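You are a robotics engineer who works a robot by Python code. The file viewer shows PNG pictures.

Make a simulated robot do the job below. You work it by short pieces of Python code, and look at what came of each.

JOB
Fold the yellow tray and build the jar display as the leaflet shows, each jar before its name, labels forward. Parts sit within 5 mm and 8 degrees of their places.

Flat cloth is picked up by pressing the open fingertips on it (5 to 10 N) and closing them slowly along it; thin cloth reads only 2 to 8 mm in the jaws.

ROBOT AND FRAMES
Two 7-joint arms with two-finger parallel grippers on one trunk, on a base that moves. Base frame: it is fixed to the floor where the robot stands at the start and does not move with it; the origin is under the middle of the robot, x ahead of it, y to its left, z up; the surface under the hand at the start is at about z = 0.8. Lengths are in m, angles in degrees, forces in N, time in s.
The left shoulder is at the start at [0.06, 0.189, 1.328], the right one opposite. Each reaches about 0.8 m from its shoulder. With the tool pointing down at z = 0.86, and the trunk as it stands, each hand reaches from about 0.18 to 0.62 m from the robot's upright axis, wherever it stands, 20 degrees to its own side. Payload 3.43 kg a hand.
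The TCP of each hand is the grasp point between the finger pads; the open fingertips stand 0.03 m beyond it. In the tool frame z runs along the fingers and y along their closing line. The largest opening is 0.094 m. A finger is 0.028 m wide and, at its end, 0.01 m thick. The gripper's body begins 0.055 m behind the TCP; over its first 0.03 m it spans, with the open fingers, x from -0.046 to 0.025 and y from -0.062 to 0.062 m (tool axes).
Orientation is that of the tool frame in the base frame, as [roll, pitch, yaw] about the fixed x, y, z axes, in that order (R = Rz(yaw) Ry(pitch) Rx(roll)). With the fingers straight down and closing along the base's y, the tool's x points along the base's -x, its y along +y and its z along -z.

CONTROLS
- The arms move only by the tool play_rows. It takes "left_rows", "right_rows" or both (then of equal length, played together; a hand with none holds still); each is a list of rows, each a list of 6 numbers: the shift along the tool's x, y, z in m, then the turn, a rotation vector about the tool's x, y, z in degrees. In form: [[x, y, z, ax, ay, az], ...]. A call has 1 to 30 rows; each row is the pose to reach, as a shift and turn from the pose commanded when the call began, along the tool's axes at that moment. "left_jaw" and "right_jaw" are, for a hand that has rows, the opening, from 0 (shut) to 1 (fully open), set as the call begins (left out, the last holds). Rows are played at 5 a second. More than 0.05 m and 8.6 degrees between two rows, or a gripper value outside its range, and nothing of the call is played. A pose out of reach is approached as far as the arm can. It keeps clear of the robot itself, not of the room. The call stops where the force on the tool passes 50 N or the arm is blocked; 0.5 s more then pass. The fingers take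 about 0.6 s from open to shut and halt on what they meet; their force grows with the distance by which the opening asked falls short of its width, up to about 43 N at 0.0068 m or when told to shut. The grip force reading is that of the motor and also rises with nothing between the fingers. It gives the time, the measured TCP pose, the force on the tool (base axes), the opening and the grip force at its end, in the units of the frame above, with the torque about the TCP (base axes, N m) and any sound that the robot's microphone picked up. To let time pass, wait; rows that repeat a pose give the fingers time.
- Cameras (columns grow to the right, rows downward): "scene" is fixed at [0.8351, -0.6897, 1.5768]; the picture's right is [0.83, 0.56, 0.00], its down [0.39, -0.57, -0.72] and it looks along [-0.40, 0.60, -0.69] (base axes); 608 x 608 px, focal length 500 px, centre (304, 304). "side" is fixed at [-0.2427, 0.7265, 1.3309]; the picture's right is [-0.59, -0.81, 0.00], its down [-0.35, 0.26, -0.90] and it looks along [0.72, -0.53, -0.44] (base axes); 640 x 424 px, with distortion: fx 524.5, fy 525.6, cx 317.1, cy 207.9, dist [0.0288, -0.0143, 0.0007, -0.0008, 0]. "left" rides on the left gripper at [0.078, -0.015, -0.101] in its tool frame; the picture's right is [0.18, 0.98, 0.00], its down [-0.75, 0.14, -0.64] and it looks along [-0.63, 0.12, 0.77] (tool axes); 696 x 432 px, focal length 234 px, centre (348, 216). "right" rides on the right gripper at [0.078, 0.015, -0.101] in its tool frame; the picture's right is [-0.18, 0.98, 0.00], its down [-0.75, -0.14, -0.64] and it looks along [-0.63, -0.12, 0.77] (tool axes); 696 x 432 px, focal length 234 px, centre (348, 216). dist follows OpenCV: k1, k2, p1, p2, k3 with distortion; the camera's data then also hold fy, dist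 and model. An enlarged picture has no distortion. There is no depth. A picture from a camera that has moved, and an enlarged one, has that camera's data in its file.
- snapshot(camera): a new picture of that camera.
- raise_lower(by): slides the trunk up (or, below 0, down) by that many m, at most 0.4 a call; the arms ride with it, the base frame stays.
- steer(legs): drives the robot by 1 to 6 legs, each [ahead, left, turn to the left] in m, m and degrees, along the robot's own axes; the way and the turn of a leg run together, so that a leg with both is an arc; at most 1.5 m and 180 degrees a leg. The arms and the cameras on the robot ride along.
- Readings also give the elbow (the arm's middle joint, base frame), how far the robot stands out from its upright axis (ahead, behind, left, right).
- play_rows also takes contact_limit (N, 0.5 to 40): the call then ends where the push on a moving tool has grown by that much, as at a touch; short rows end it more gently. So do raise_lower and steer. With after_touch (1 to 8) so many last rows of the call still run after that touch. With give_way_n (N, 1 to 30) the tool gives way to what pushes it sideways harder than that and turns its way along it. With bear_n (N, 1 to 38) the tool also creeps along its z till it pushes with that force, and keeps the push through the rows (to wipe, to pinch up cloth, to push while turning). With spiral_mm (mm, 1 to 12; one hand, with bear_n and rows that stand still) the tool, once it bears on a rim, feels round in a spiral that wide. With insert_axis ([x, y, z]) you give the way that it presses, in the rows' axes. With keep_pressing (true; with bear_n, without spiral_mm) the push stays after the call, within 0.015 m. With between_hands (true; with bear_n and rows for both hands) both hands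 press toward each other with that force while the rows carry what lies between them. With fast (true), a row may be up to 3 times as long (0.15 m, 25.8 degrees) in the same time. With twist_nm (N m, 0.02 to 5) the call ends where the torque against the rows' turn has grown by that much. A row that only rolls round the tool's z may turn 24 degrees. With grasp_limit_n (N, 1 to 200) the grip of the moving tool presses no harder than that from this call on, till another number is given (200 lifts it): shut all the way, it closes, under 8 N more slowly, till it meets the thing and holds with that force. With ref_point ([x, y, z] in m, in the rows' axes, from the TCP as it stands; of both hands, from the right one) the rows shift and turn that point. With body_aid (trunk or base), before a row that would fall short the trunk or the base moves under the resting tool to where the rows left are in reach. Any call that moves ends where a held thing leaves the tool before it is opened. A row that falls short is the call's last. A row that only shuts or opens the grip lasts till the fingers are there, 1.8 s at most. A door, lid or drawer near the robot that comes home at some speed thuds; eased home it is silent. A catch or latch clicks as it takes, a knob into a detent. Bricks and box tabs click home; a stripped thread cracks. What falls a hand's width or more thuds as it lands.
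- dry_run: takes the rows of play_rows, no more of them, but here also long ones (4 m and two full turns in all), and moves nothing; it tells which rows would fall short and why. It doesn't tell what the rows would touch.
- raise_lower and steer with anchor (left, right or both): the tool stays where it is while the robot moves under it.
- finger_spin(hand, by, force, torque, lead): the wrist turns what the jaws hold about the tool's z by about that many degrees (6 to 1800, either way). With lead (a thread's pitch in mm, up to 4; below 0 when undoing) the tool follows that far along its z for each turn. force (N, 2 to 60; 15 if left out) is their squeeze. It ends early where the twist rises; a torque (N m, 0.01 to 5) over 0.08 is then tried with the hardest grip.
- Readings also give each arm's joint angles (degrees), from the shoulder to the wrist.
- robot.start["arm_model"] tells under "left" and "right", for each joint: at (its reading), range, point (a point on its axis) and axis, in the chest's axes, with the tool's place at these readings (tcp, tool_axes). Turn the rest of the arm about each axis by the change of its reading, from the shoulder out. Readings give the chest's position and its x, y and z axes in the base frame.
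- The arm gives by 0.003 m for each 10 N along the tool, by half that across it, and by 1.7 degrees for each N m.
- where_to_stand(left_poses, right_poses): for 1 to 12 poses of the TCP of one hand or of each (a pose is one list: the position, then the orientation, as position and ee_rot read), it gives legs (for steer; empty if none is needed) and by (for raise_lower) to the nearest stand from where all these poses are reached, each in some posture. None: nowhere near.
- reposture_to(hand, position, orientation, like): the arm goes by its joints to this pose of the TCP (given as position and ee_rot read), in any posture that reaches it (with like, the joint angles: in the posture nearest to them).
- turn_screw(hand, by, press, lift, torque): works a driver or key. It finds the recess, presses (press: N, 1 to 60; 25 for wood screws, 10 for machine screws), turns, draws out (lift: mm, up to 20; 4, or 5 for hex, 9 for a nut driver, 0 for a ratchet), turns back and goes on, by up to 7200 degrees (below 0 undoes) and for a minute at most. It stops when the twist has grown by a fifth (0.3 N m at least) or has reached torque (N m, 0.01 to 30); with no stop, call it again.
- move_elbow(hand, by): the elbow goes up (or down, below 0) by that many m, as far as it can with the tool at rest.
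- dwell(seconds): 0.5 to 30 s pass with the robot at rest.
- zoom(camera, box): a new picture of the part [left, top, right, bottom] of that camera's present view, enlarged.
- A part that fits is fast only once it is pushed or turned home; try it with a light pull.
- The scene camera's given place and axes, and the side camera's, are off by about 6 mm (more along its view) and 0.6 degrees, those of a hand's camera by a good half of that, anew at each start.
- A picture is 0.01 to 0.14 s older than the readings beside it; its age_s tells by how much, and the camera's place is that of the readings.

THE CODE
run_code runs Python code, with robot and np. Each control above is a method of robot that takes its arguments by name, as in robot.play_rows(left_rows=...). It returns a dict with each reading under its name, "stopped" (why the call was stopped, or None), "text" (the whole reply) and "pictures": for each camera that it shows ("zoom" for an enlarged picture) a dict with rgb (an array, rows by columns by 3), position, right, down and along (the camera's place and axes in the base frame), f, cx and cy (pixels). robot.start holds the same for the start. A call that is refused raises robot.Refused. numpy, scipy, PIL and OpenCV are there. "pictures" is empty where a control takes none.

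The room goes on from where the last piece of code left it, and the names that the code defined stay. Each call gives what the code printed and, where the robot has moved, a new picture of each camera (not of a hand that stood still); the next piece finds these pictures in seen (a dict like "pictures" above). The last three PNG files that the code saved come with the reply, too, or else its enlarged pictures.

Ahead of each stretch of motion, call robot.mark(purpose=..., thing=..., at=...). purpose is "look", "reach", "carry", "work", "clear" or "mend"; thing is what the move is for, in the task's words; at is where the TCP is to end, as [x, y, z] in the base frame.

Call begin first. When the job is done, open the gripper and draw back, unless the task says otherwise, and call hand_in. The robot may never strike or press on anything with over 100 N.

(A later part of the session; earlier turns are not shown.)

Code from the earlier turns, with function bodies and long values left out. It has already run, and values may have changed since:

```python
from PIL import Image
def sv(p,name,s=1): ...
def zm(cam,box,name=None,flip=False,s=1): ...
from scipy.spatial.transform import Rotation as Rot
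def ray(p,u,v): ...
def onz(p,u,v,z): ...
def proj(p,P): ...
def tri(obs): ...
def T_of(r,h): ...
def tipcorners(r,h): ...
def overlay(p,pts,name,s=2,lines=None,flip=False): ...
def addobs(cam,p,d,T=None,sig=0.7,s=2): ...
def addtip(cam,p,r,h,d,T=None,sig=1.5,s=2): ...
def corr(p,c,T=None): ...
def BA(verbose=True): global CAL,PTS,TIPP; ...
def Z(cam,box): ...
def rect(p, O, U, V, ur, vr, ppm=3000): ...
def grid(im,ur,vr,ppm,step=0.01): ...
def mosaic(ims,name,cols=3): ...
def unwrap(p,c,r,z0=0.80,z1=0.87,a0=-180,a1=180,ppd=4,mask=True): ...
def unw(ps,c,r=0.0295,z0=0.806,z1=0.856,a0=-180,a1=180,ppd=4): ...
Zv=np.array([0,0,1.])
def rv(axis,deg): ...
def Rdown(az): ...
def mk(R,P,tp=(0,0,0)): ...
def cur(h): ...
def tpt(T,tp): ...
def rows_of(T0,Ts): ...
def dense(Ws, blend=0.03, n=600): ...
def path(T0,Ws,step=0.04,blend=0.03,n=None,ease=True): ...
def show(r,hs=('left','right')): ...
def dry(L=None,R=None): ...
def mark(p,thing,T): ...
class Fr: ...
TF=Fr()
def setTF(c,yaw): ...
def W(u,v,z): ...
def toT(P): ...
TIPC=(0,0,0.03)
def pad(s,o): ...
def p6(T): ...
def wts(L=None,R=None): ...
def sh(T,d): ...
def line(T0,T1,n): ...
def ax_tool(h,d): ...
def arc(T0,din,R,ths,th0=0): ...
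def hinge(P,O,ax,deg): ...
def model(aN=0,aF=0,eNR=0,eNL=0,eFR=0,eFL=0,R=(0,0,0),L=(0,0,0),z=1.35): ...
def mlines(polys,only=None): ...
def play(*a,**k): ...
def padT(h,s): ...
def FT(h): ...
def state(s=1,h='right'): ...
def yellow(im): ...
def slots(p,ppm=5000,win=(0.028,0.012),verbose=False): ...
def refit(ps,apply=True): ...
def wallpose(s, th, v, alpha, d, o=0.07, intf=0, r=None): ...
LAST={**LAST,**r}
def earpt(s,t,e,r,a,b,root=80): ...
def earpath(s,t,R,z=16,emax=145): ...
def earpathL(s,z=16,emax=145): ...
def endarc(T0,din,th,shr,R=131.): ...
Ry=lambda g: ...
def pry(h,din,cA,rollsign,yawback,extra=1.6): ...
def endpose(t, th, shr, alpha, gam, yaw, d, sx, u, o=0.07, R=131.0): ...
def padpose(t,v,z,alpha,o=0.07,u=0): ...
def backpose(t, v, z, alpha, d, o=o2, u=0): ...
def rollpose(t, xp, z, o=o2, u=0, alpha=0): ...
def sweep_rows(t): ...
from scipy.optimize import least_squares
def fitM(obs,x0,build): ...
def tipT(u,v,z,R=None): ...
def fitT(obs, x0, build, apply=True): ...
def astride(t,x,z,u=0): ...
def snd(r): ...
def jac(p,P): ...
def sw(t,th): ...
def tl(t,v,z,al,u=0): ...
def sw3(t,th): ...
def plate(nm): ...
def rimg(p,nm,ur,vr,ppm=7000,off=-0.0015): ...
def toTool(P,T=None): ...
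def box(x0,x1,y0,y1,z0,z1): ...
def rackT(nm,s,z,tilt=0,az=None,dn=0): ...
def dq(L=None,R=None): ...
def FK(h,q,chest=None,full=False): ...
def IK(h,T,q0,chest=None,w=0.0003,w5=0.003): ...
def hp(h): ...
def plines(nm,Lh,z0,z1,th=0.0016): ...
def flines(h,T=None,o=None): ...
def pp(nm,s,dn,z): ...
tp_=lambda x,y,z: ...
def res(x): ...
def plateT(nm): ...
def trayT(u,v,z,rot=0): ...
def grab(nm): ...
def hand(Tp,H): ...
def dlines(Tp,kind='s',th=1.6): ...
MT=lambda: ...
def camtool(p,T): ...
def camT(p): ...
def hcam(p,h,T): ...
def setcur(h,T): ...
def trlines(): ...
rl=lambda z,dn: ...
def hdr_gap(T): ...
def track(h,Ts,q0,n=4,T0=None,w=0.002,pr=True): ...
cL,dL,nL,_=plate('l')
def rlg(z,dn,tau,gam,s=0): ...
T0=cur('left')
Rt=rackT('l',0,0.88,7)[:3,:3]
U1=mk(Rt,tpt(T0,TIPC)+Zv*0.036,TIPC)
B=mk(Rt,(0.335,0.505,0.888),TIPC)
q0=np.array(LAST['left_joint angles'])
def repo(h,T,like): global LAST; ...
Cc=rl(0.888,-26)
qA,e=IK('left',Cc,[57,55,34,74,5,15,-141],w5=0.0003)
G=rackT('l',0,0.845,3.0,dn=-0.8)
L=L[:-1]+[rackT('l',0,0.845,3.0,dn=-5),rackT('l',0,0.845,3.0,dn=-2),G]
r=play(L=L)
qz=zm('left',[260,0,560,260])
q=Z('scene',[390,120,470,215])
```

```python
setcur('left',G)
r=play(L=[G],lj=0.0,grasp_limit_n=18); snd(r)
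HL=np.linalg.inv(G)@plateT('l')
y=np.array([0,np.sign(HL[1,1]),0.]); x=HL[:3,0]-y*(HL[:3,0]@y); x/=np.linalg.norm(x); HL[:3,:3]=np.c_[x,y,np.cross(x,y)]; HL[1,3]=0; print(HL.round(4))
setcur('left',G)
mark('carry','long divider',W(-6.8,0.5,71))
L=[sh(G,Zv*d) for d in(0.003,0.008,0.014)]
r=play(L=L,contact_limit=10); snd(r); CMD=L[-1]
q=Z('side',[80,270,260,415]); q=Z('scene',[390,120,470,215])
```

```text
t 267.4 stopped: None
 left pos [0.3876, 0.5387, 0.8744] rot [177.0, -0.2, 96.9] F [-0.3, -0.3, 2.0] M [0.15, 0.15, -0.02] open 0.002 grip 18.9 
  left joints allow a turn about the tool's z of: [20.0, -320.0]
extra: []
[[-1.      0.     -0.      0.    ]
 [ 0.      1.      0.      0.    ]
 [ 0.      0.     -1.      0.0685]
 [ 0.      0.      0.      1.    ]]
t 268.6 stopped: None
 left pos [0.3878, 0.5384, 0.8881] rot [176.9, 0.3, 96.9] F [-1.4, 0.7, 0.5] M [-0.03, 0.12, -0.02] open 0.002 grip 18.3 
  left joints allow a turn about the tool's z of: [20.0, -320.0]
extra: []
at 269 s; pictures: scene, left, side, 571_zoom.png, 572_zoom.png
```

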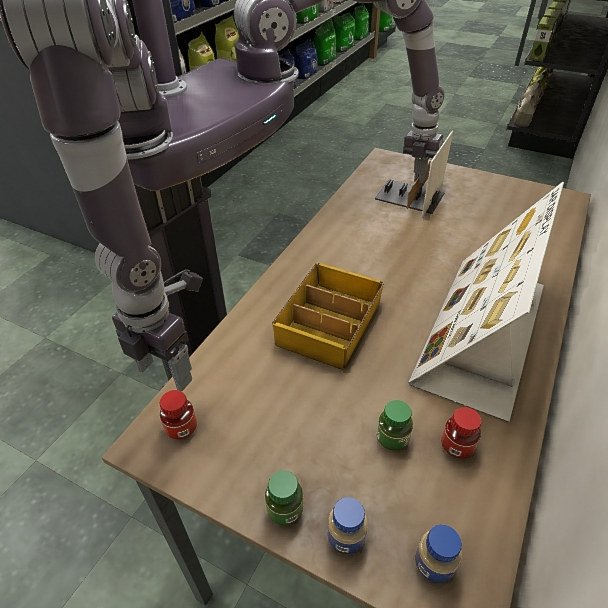

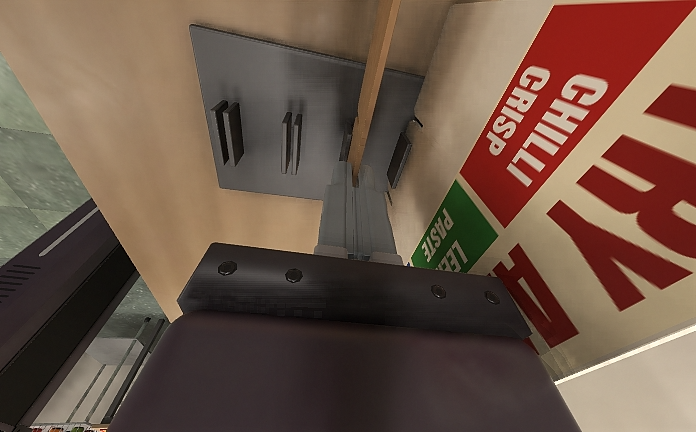

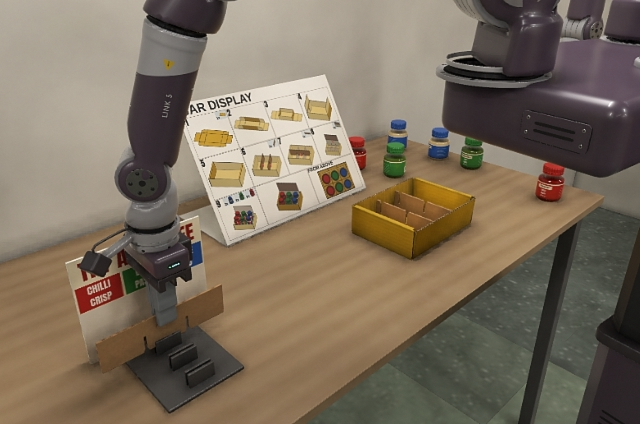

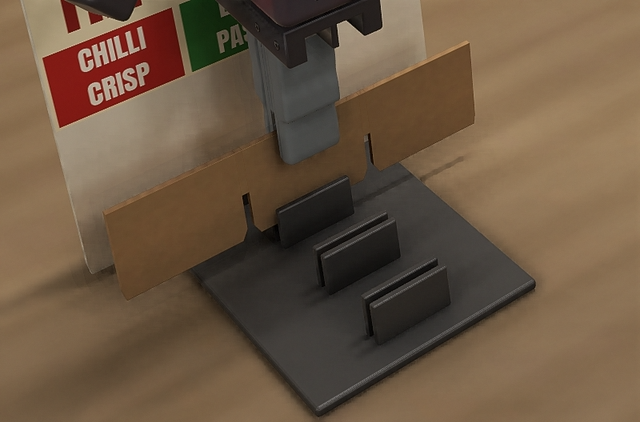

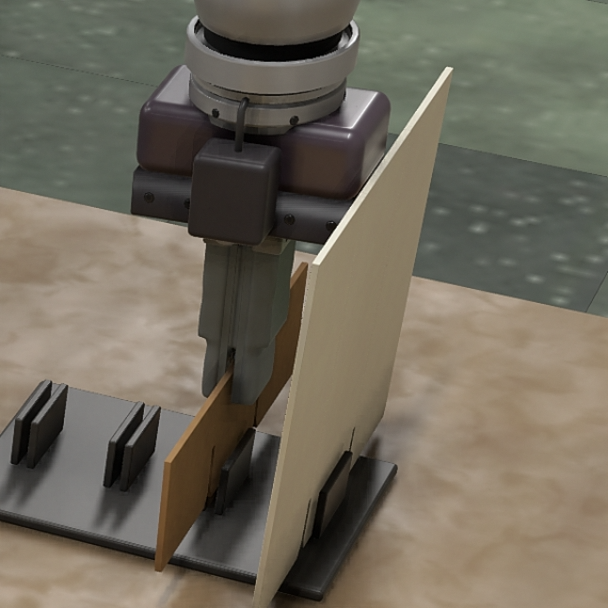

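```python
setcur('left',CMD)
def lT(z,u=-6.8,v=0.4): return hand(trayT(u,v,z,-89.8),HL)
V1=rackT('l',5,0.915,0,dn=-20)
L=[sh(G,Zv*0.022),sh(G,Zv*0.034)]
L+=path(L[-1],[sh(G,Zv*0.05-nL*0.005),V1,mk(Rdown(98),(0.405,0.30,0.935),TIPC),lT(96),lT(73)],step=0.036,blend=0.02,ease=True)
print(len(L),dq(L=L+[lT(2.7)]),[hdr_gap(T) for T in L[:9]])
Ti=np.linalg.inv(plateT('h')); print([((Ti@T@HL@np.array([-0.0983,0,0,1]))[:2]*1000).round().tolist() for T in L[:14]])
mark('carry','long divider',lT(2.7))
r=play(L=L); snd(r); CMD=L[-1]; print(LAST['left_joint angles'])
Tp=cur('left')@HL; print(toT(Tp[:3,3]))
D1,D2=trayT(1.5,-33,2.7),trayT(0.7,34.7,2.7)
qz=zm('left',[160,0,580,260]); q=hcam(qz,'left',CMD)
overlay(q,None,'c.png',s=2,lines=dlines(CMD@HL,'l')+trlines()+dlines(D1)+dlines(D2))
qs=Z('scene',[265,245,395,375]); overlay(qs,None,'a.png',s=1.8,lines=dlines(CMD@HL,'l'))
qd=Z('side',[350,150,480,250]); overlay(qd,None,'b.png',s=1.8,lines=dlines(CMD@HL,'l'))
```

```text
22 every row is in reach [np.float64(0.3), np.float64(0.3), np.float64(4.7), np.float64(22.2), np.float64(27.0), np.float64(30.0), np.float64(33.0), np.float64(35.9), np.float64(55.6)]
[[-98.0, -41.0], [-98.0, -41.0], [-98.0, -46.0], [-90.0, -61.0], [-58.0, -62.0], [-23.0, -61.0], [12.0, -60.0], [47.0, -60.0], [81.0, -59.0], [116.0, -58.0], [151.0, -58.0], [185.0, -59.0], [220.0, -59.0], [255.0, -60.0]]
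t 273.8 stopped: None
 left pos [0.4395, -0.0356, 0.9414] rot [180.0, -0.1, 98.3] F [0.3, 0.5, 0.6] M [-0.01, 0.0, 0.0] open 0.002 grip 18.6 
  left joints allow a turn about the tool's z of: [120.0, -210.0]
extra: []
[-36.7, 39.3, 53.9, 69.4, -0.2, 17.4, -44.6]
[-7.6 -1.4 72.9]
at 274 s; pictures: scene, left, side, c.png, a.png, b.png
```

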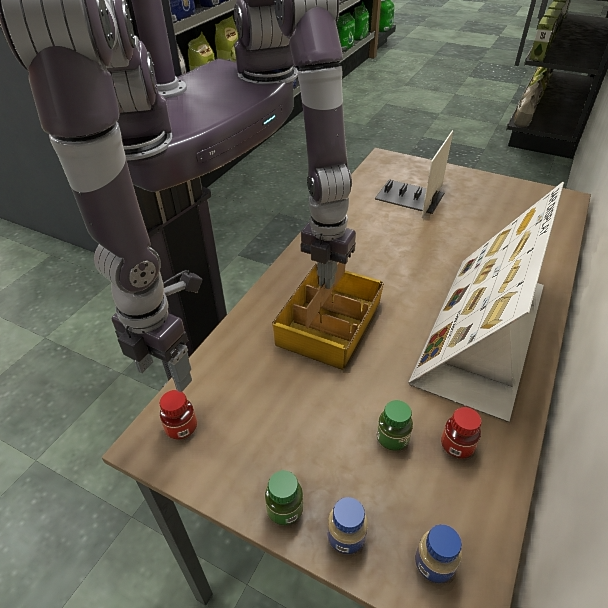

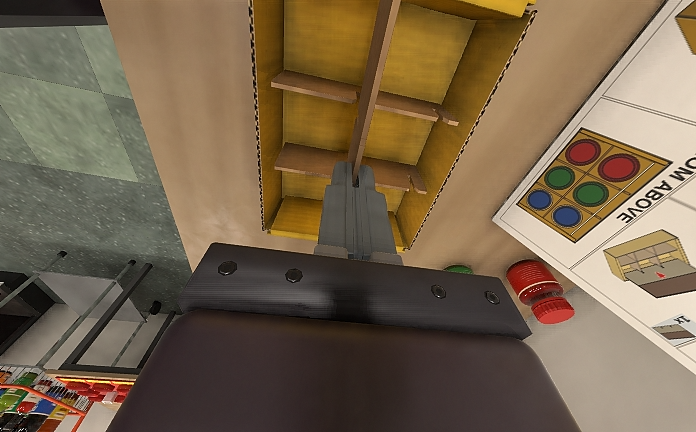

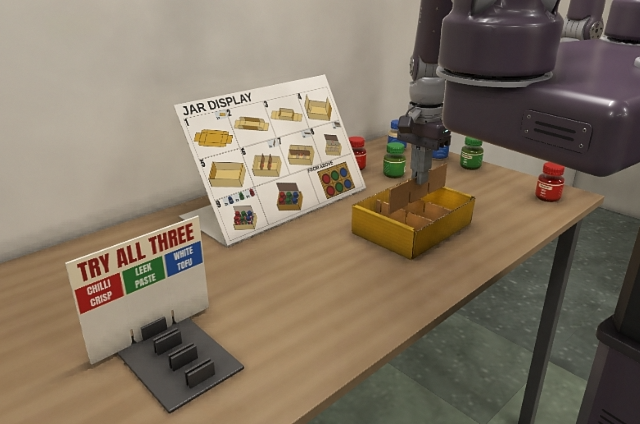

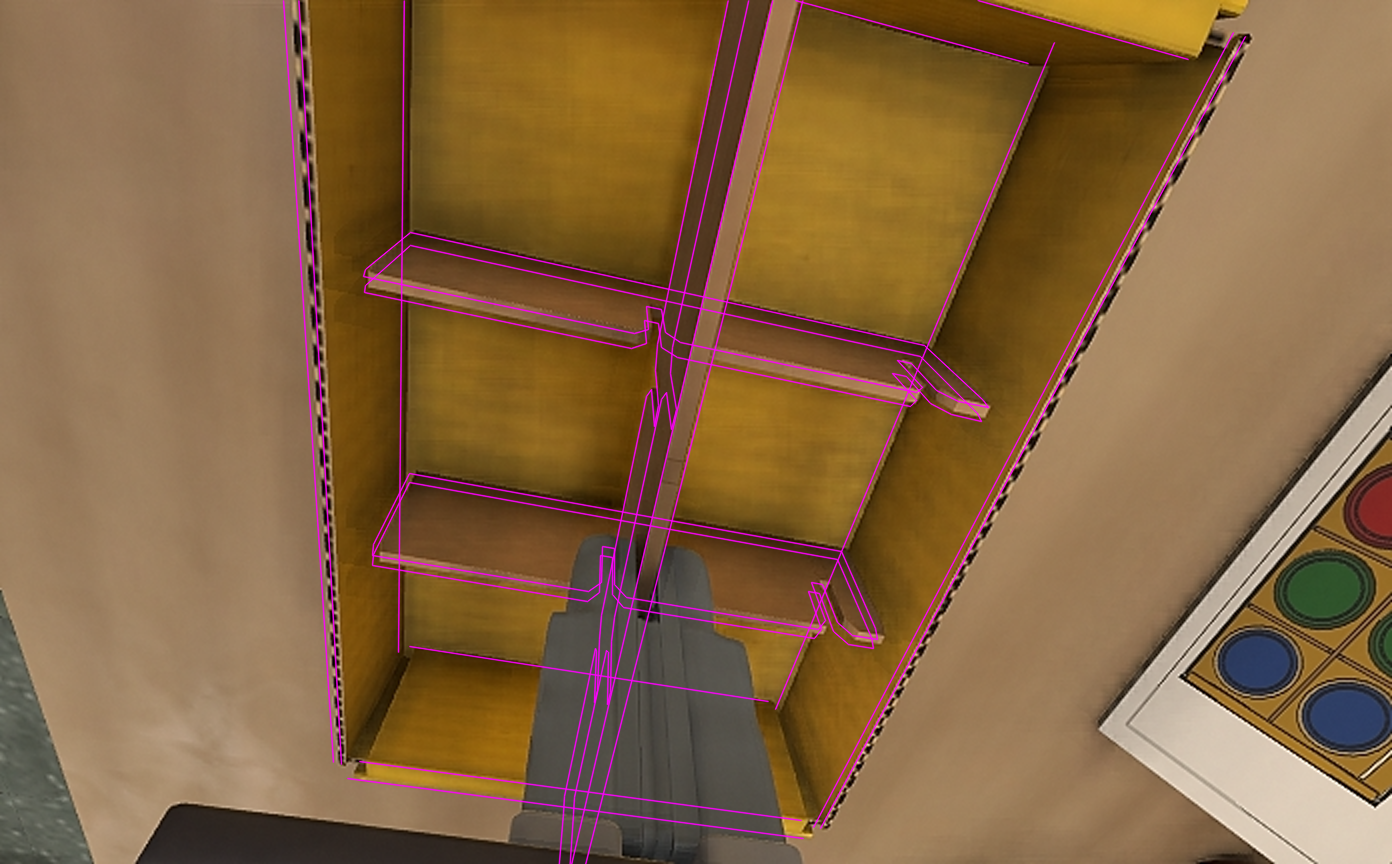

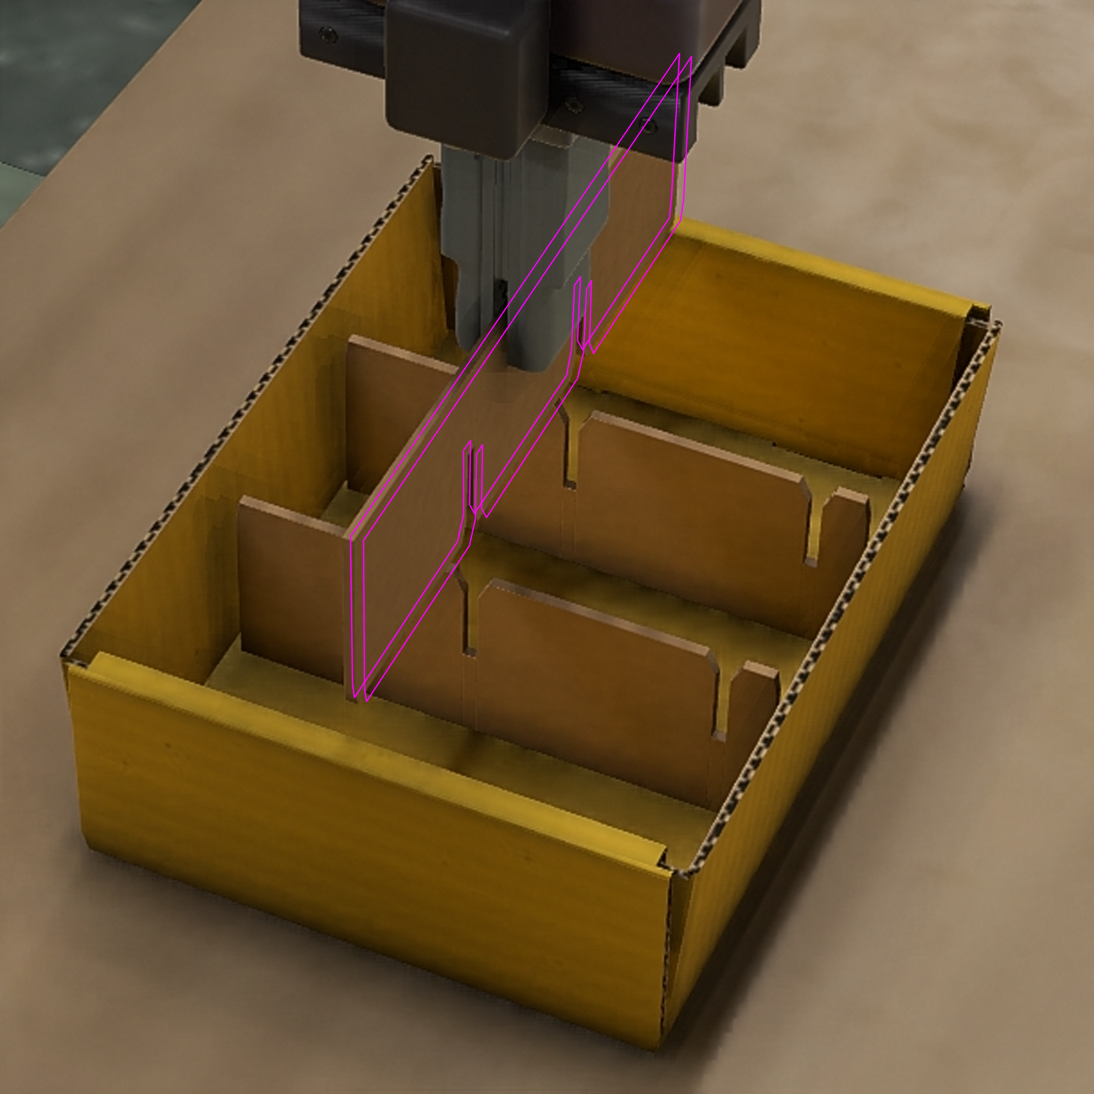

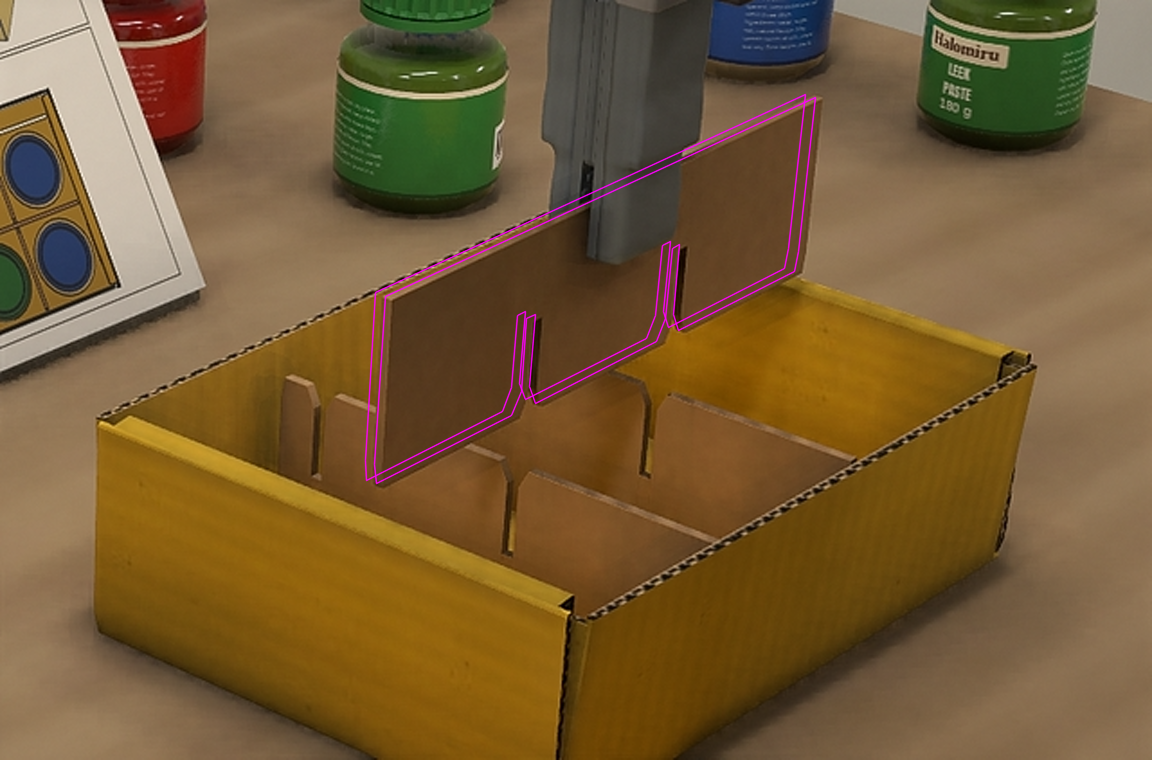

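```python
def fitP(T0,obs,sig=(3,3,3,0.6,0.6,0.6),k=1):
    def mkT(x):
        T=T0.copy(); A=np.c_[TF.U,TF.V,Zv]; T[:3,3]+=A@x[:3]/1000; T[:3,:3]=Rot.from_rotvec(A@np.radians(x[3:])).as_matrix()@T[:3,:3]; return T
    def res(x): T=mkT(x); return np.r_[np.concatenate([proj(p,np.array([tpt(T,np.array(P)/1000)]))[0]*k-uv for p,P,uv in obs])/1.5,x/np.array(sig)]
    s=least_squares(res,np.zeros(6)); print(s.x.round(2),toT(mkT(s.x)[:3,3]),(res(s.x)[:-6]*1.5).round(0)); return mkT(s.x)
# long plate: x toward -V, y toward +U
TLm=fitP(CMD@HL,[(qd,(-98.3,-1.6,53.7),(392,300)),(qd,(-97.1,-1.6,0),(383,487)),(qd,(98.3,-1.6,53.7),(822,98)),(qd,(-33.5,-1.6,27.3),(537.5,318.5)),(qd,(33.5,-1.6,27.3),(682,248.5)),(qs,(98.3,1.6,53.7),(355,543)),(qs,(97.1,1.6,0),(358,701))],k=1.8)
D1=fitP(D1,[(qd,(-7.9,1.6,26.2),(645.5,476.5)),(qs,(-7.9,-1.6,26.2),(469,655)),(qs,(59.4,-1.6,26.2),(719,739)),(qs,(-72.4,-1.6,53.7),(240,502))],sig=(3,3,0.3,0.3,0.1,1),k=1.8)
D2=fitP(D2,[(qd,(-7.9,1.6,26.2),(510.5,554.5)),(qs,(-7.9,-1.6,26.2),(569.5,488)),(qs,(59.4,-1.6,26.2),(811,565)),(qs,(-72.4,-1.6,53.7),(349,342)),(qd,(59.4,1.6,26.2),(316,477))],sig=(3,3,0.3,0.3,0.1,1),k=1.8)
for D in(D1,D2): print(toT(tpt(D,(-0.0079,0,0.05))),toT(tpt(D,(0.0594,0,0.05))))
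for a in(33.5,-33.5,97.1,-97.1): print(toT(tpt(TLm,(a/1000,0,0))))
```

```text
[-1.67 -0.89 -0.42 -0.13  0.16 -0.06] [-8.5 -0.5 72.6] [-0. -1.  0.  0. -0.  1.  0.  1.  1. -0.  0. -2.  0.  1.]
[-0.21  1.04  0.22 -0.05  0.01 -0.03] [  1.3 -32.    2.9] [-2.  1.  1.  1. -1.  0. -2. -0.]
[-1.05 -0.2   0.4  -0.06 -0.   -0.02] [-0.3 34.5  3.1] [-4.  1. -0.  1. -2.  1. -2. -0. -1.  0.]
[ -6.6 -31.9  52.9] [ 60.7 -32.   52.9]
[-8.3 34.6 53.1] [59.  34.5 53.1]
[ -8.4 -34.   72.7]
[-8.5 33.  72.5]
[ -8.2 -97.6  72.8]
[-8.7 96.6 72.4]
at 274 s; pictures: none, as the robot has not moved
```

```python
setcur('left',CMD)
def lT(z,u=-6.9,v=0.7): return hand(trayT(u,v,z,-89.5),HL)
L=[lT(z) for z in(69,64,59,55,51)]
r=play(L=L,contact_limit=4); snd(r); CMD=L[-1]
print(toT((cur('left')@HL)[:3,3]),FT('left'))
qs=Z('scene',[285,275,365,355]); overlay(qs,None,'a.png',s=1.6,lines=dlines(CMD@HL,'l'))
qd=Z('side',[375,170,465,230]); Image.fromarray(qd['rgb']).resize((1152,760),Image.LANCZOS).save('b.png')
qz=zm('left',[280,40,460,170]); Image.fromarray(qz['rgb']).save('c.png')
```

```text
t 275.2 stopped: None
 left pos [0.4396, -0.0342, 0.9201] rot [180.0, -0.1, 98.3] F [0.5, 0.3, 0.1] M [0.02, 0.0, 0.0] open 0.002 grip 18.6 
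  left joints allow a turn about the tool's z of: [130.0, -210.0]
extra: []
[-7.3 -0.  51.6] [0.5 0.2 0.1]
at 275 s; pictures: scene, left, side, a.png, b.png, c.png
```

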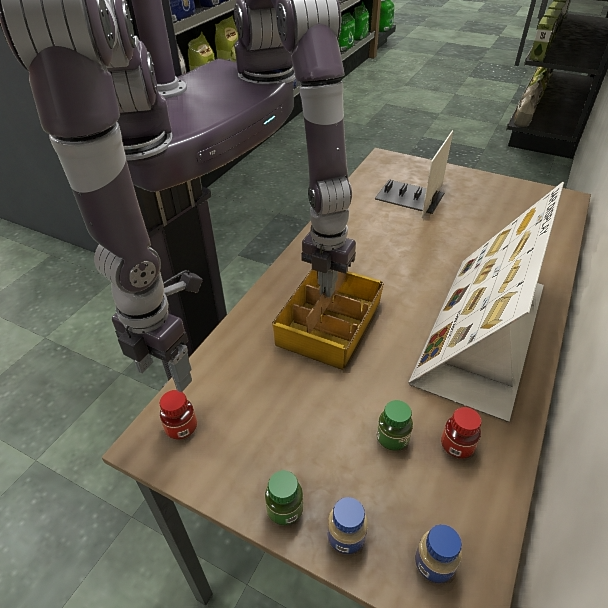

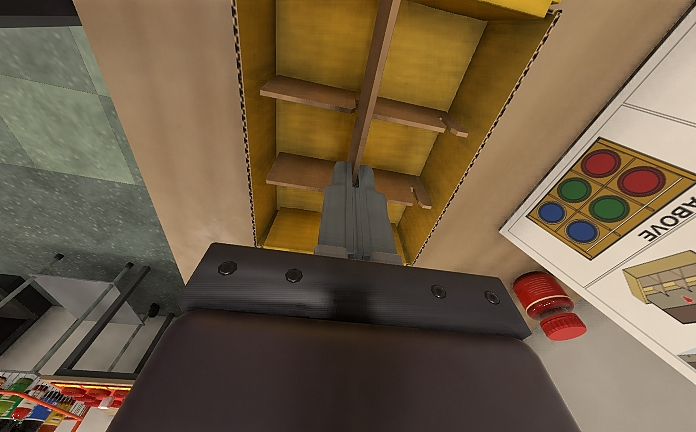

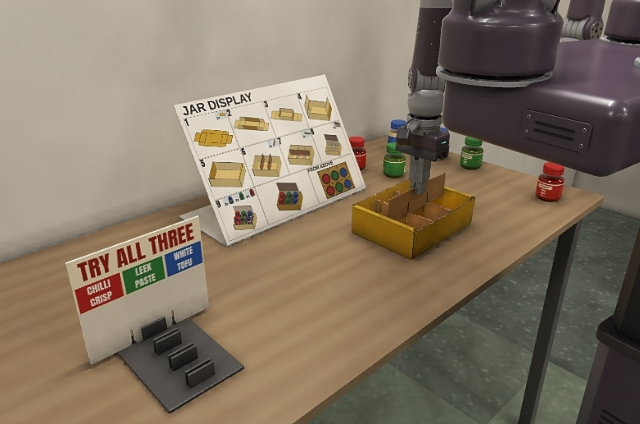

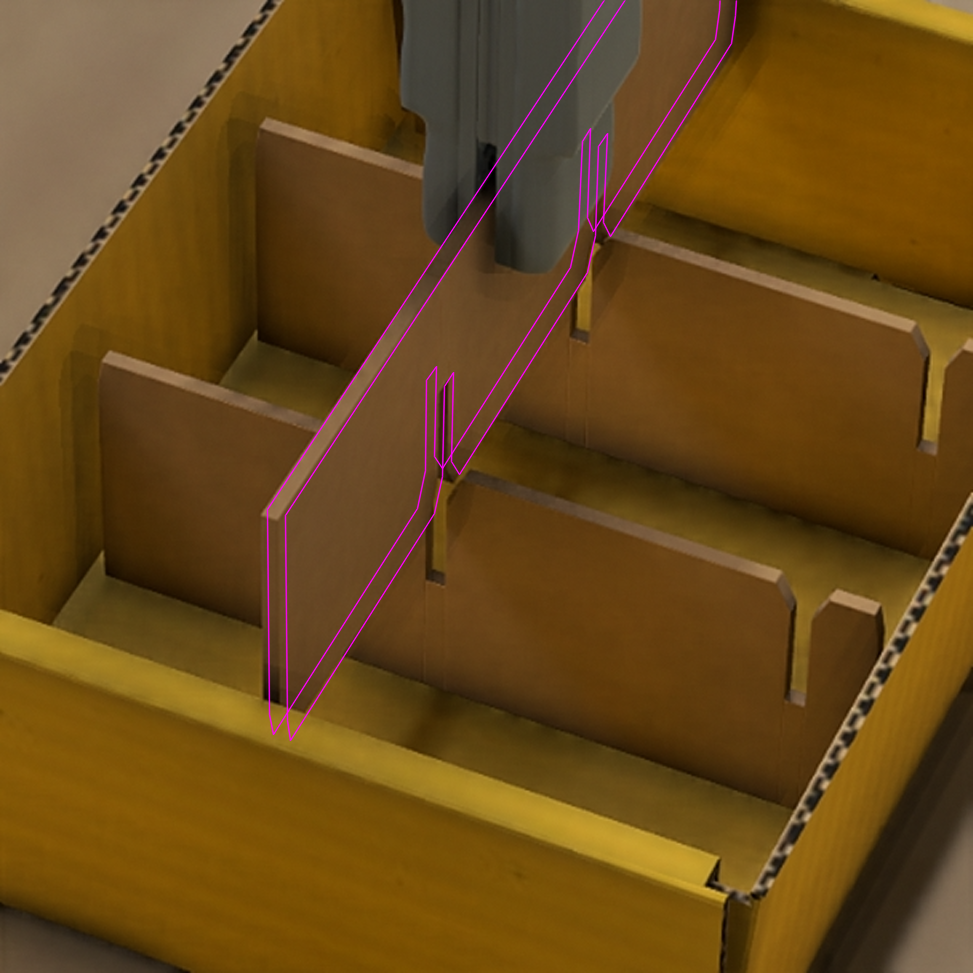

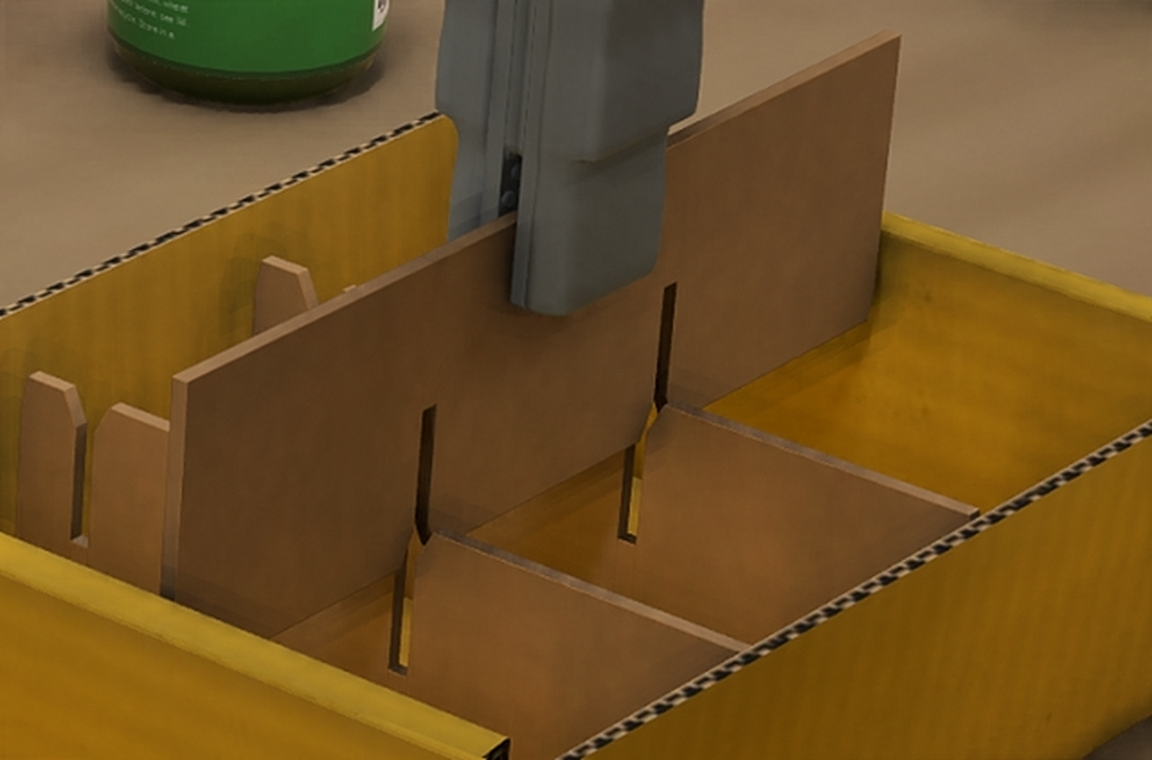

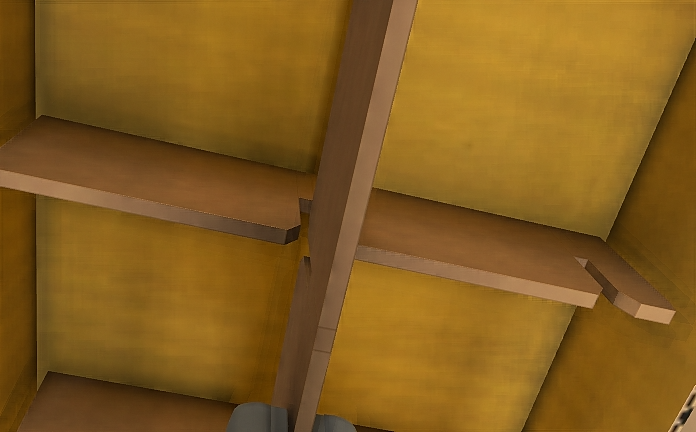

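```python
setcur('left',CMD)
L=[lT(z) for z in(48,45,42,38,33,28,23,18,13,9,6,4,2.5,1,-0.5,-2)]
mark('work','long divider',lT(2.7))
r=play(L=L,contact_limit=8); snd(r)
print(toT((cur('left')@HL)[:3,3]),FT('left'))
qs=Z('scene',[265,255,395,385]); overlay(qs,None,'a.png',s=1.6,lines=dlines(trayT(-7,0.7,2.7,-89.5),'l'))
qd=Z('side',[365,170,480,245]); Image.fromarray(qd['rgb']).resize((1152,760),Image.LANCZOS).save('b.png')
qz=zm('left',[230,40,510,220]); Image.fromarray(qz['rgb']).save('c.png')
```

```text
t 278.6 stopped: stopped in row 14 (left hand): the force on the tool changed by as much as was asked; the commanded pose now lies on the row's line, as far along as the tool got
 left pos [0.4414, -0.0343, 0.8724] rot [179.9, -0.2, 98.3] F [0.3, 0.1, 1.3] M [0.03, -0.01, -0.01] open 0.002 grip 18.8 
  left joints allow a turn about the tool's z of: [130.0, -210.0] | stopped in row 14 (left hand): the force on the tool changed by as much as was asked; the commanded pose now lies on the row's line, as far along as the tool got
extra: ["stopped in row 14 (left hand): the force on the tool changed by as much as was asked; the commanded pose now lies on the row's line, as far along as the tool got"]
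[-5.4 -0.3  3.9] [0.3 0.1 1.3]
at 279 s; pictures: scene, left, side, a.png, b.png, c.png
```

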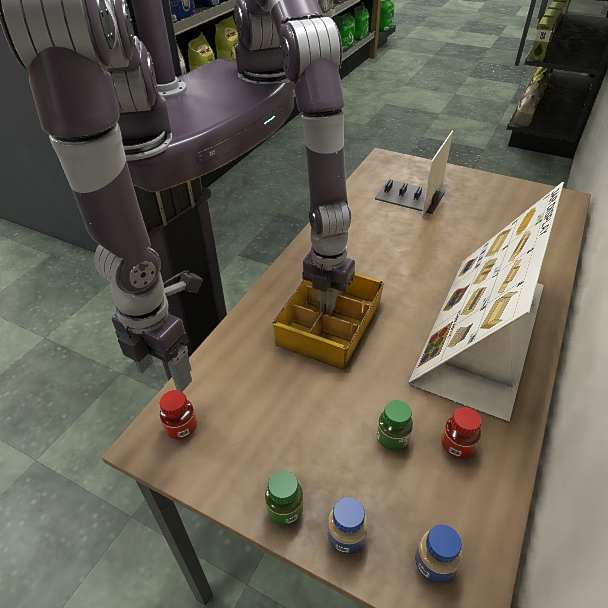

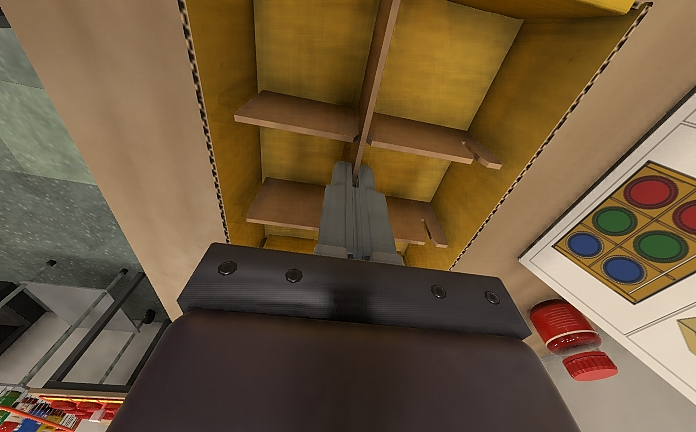

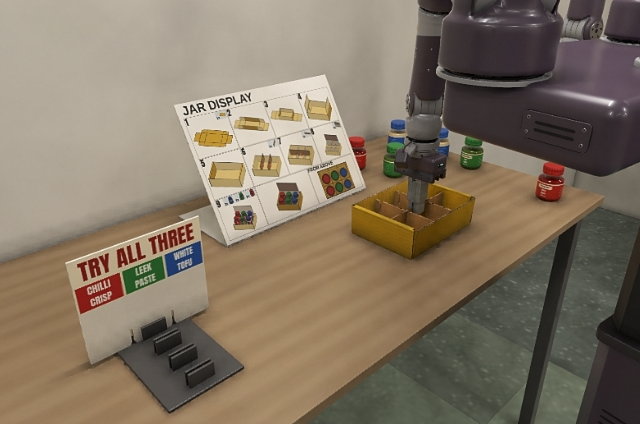

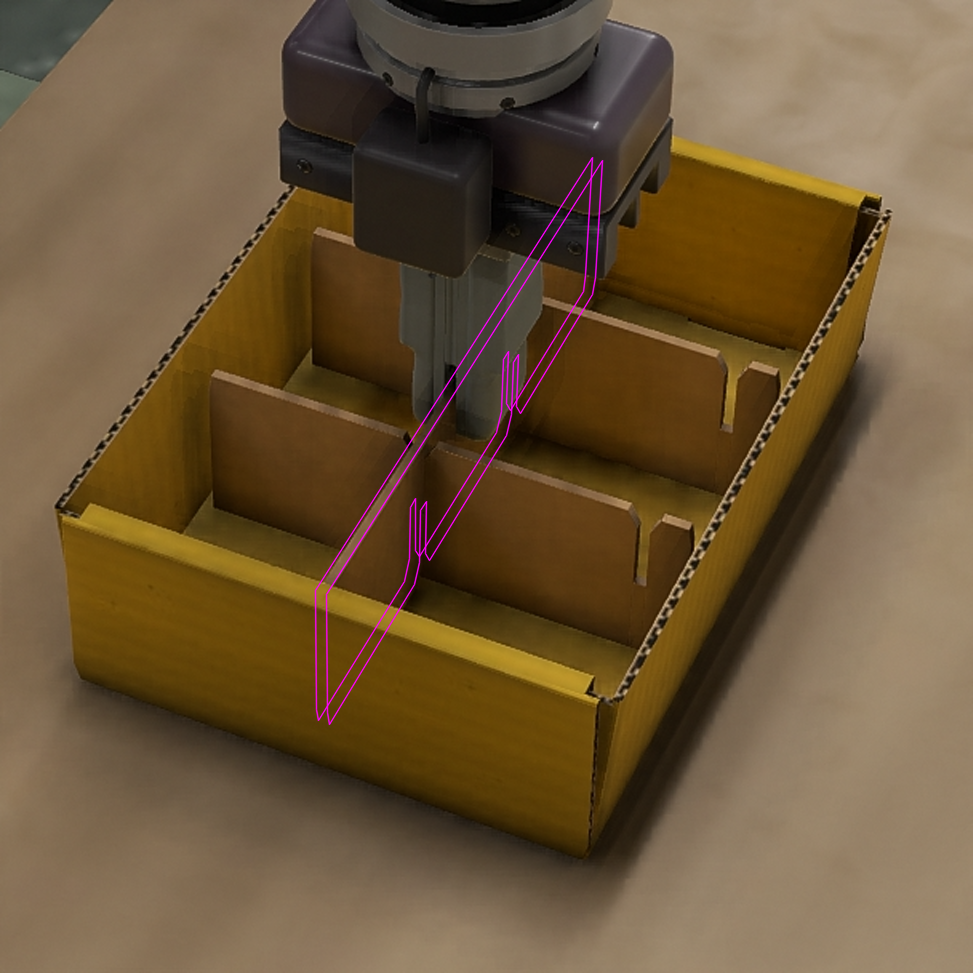

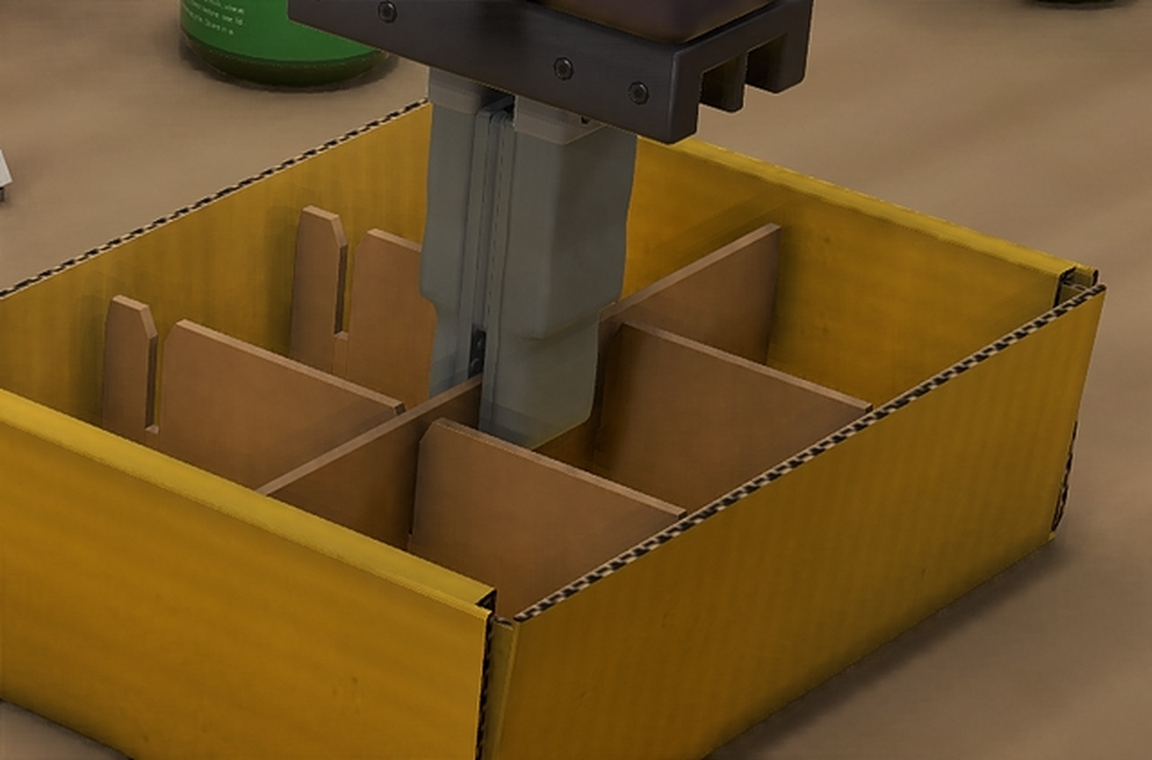

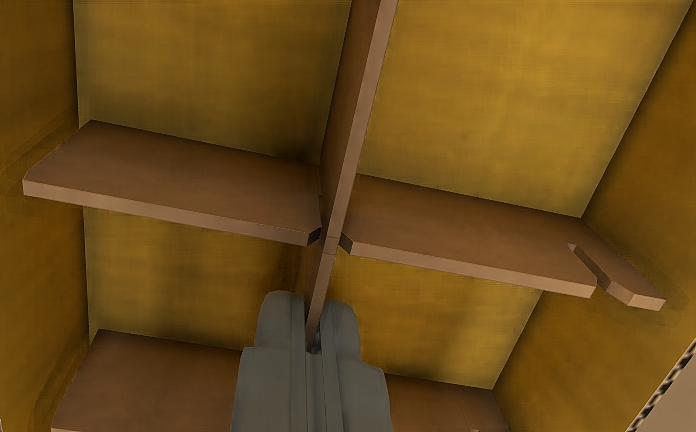

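```python
qs=Z('scene',[395,125,485,220]); qd=Z('side',[50,205,260,385])
Th0=plateT('h'); Th0[:3,3]+=plate('h')[2]*0.003
overlay(qs,None,'a.png',s=1.8,lines=dlines(Th0,'h')); overlay(qd,None,'b.png',s=1.8,lines=dlines(Th0,'h'))
```

```text
at 279 s; pictures: a.png, b.png
```

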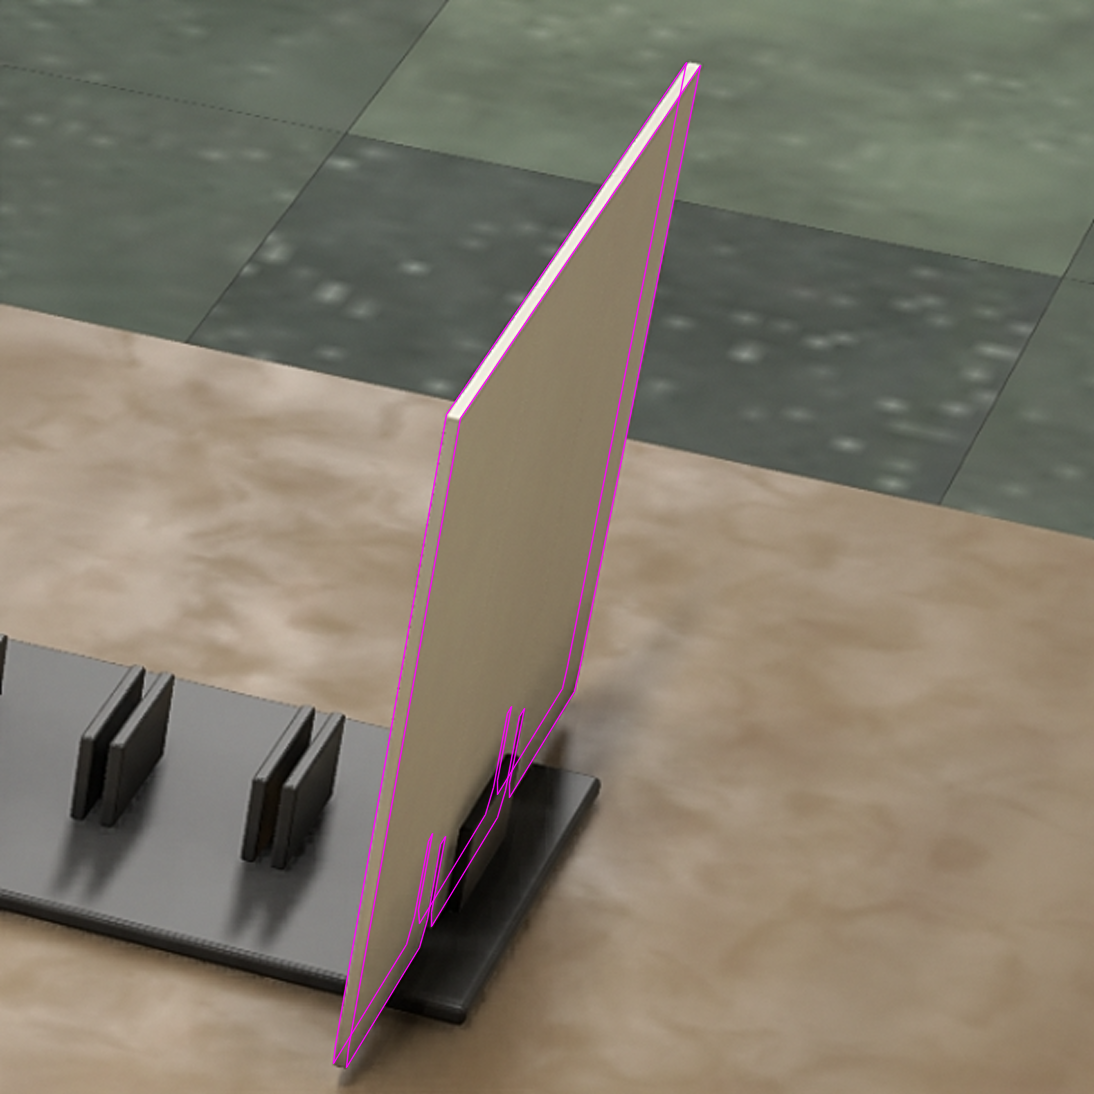

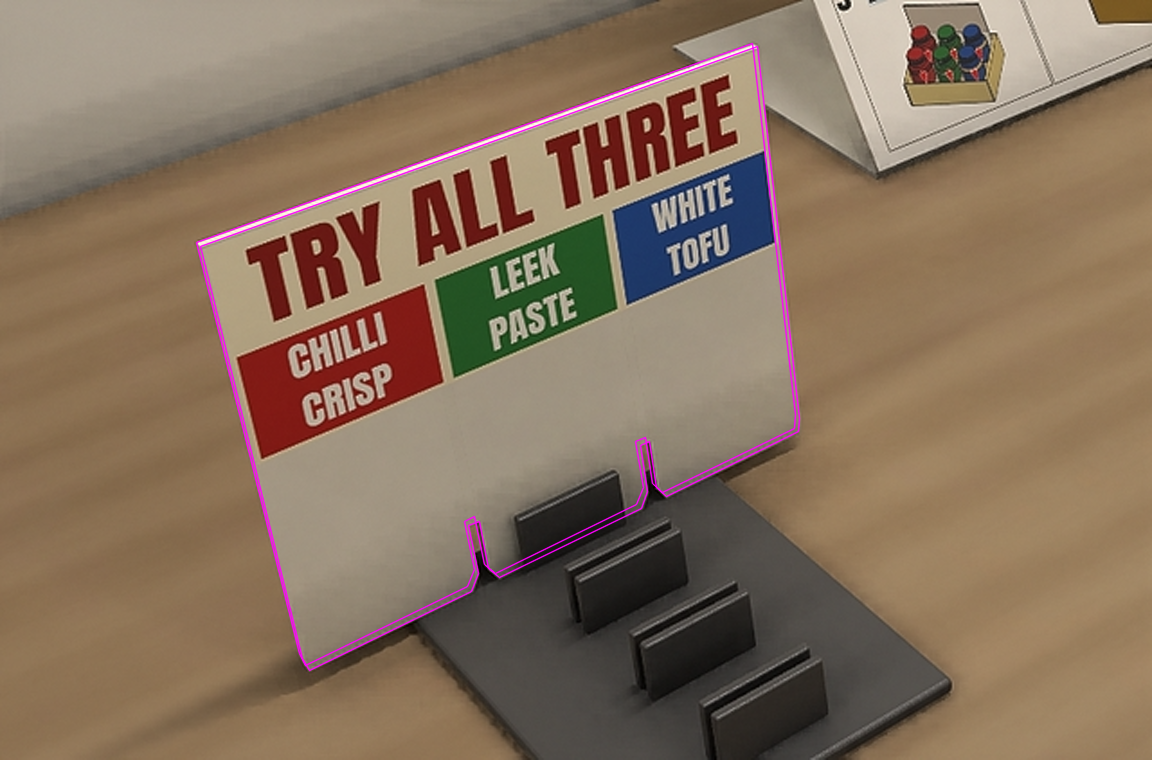

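```python
mark('clear','long divider',sh(cur('left'),Zv*0.05))
r=play(L=[cur('left')],lj=0.024,quiet=True)
T0=cur('left'); rh=lambda z,s=0: rackT('h',s,z,dn=3)
L=[sh(T0,Zv*d) for d in(0.008,0.026)]
L+=path(L[-1],[sh(T0,Zv*0.08),mk(Rdown(97.5),(0.465,0.22,0.99),TIPC),rh(1.008,100),rh(1.008),rh(0.98)],step=0.038,blend=0.025,ease=False)
L+=[rh(z) for z in(0.966,0.958,0.955)]
print(len(L),dq(L=L)); print([tpt(T,TIPC).round(3).tolist() for T in L[10:]])
mark('reach','header card',L[-1])
r=play(L=L); snd(r); G=L[-1]; print(LAST['left_joint angles'])
print(((np.linalg.inv(Th0)@np.r_[tpt(cur('left'),TIPC),1])[:3]*1000).round(1))
qz=zm('left',[230,0,560,260]); q=hcam(qz,'left',G)
overlay(q,None,'c.png',s=1.6,lines=dlines(Th0,'h'))
qs=Z('scene',[265,255,395,385]); Image.fromarray(qs['rgb']).resize((1094,1094),Image.LANCZOS).save('a.png')
qd=Z('side',[345,165,480,260]); Image.fromarray(qd['rgb']).resize((1152,760),Image.LANCZOS).save('b.png')
```

```text
23 every row is in reach
[[0.463, 0.238, 0.991], [0.461, 0.275, 0.994], [0.458, 0.312, 0.997], [0.455, 0.349, 1.0], [0.451, 0.386, 1.003], [0.448, 0.424, 1.006], [0.445, 0.461, 1.008], [0.44, 0.498, 1.008], [0.436, 0.535, 1.008], [0.435, 0.545, 0.98], [0.435, 0.545, 0.966], [0.435, 0.545, 0.958], [0.435, 0.545, 0.955]]
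t 284.8 stopped: None
 left pos [0.4337, 0.5471, 0.9863] rot [-180.0, 0.0, 96.9] F [-0.1, 0.5, 0.4] M [0.0, -0.02, 0.01] open 0.024 grip 0.0 
  left joints allow a turn about the tool's z of: [30.0, -300.0]
extra: []
[50.9, 48.8, 37.7, 59.0, 0.3, 34.5, -134.2]
[ -2.6  -0.7 149.8]
at 285 s; pictures: scene, left, side, c.png, a.png, b.png
```

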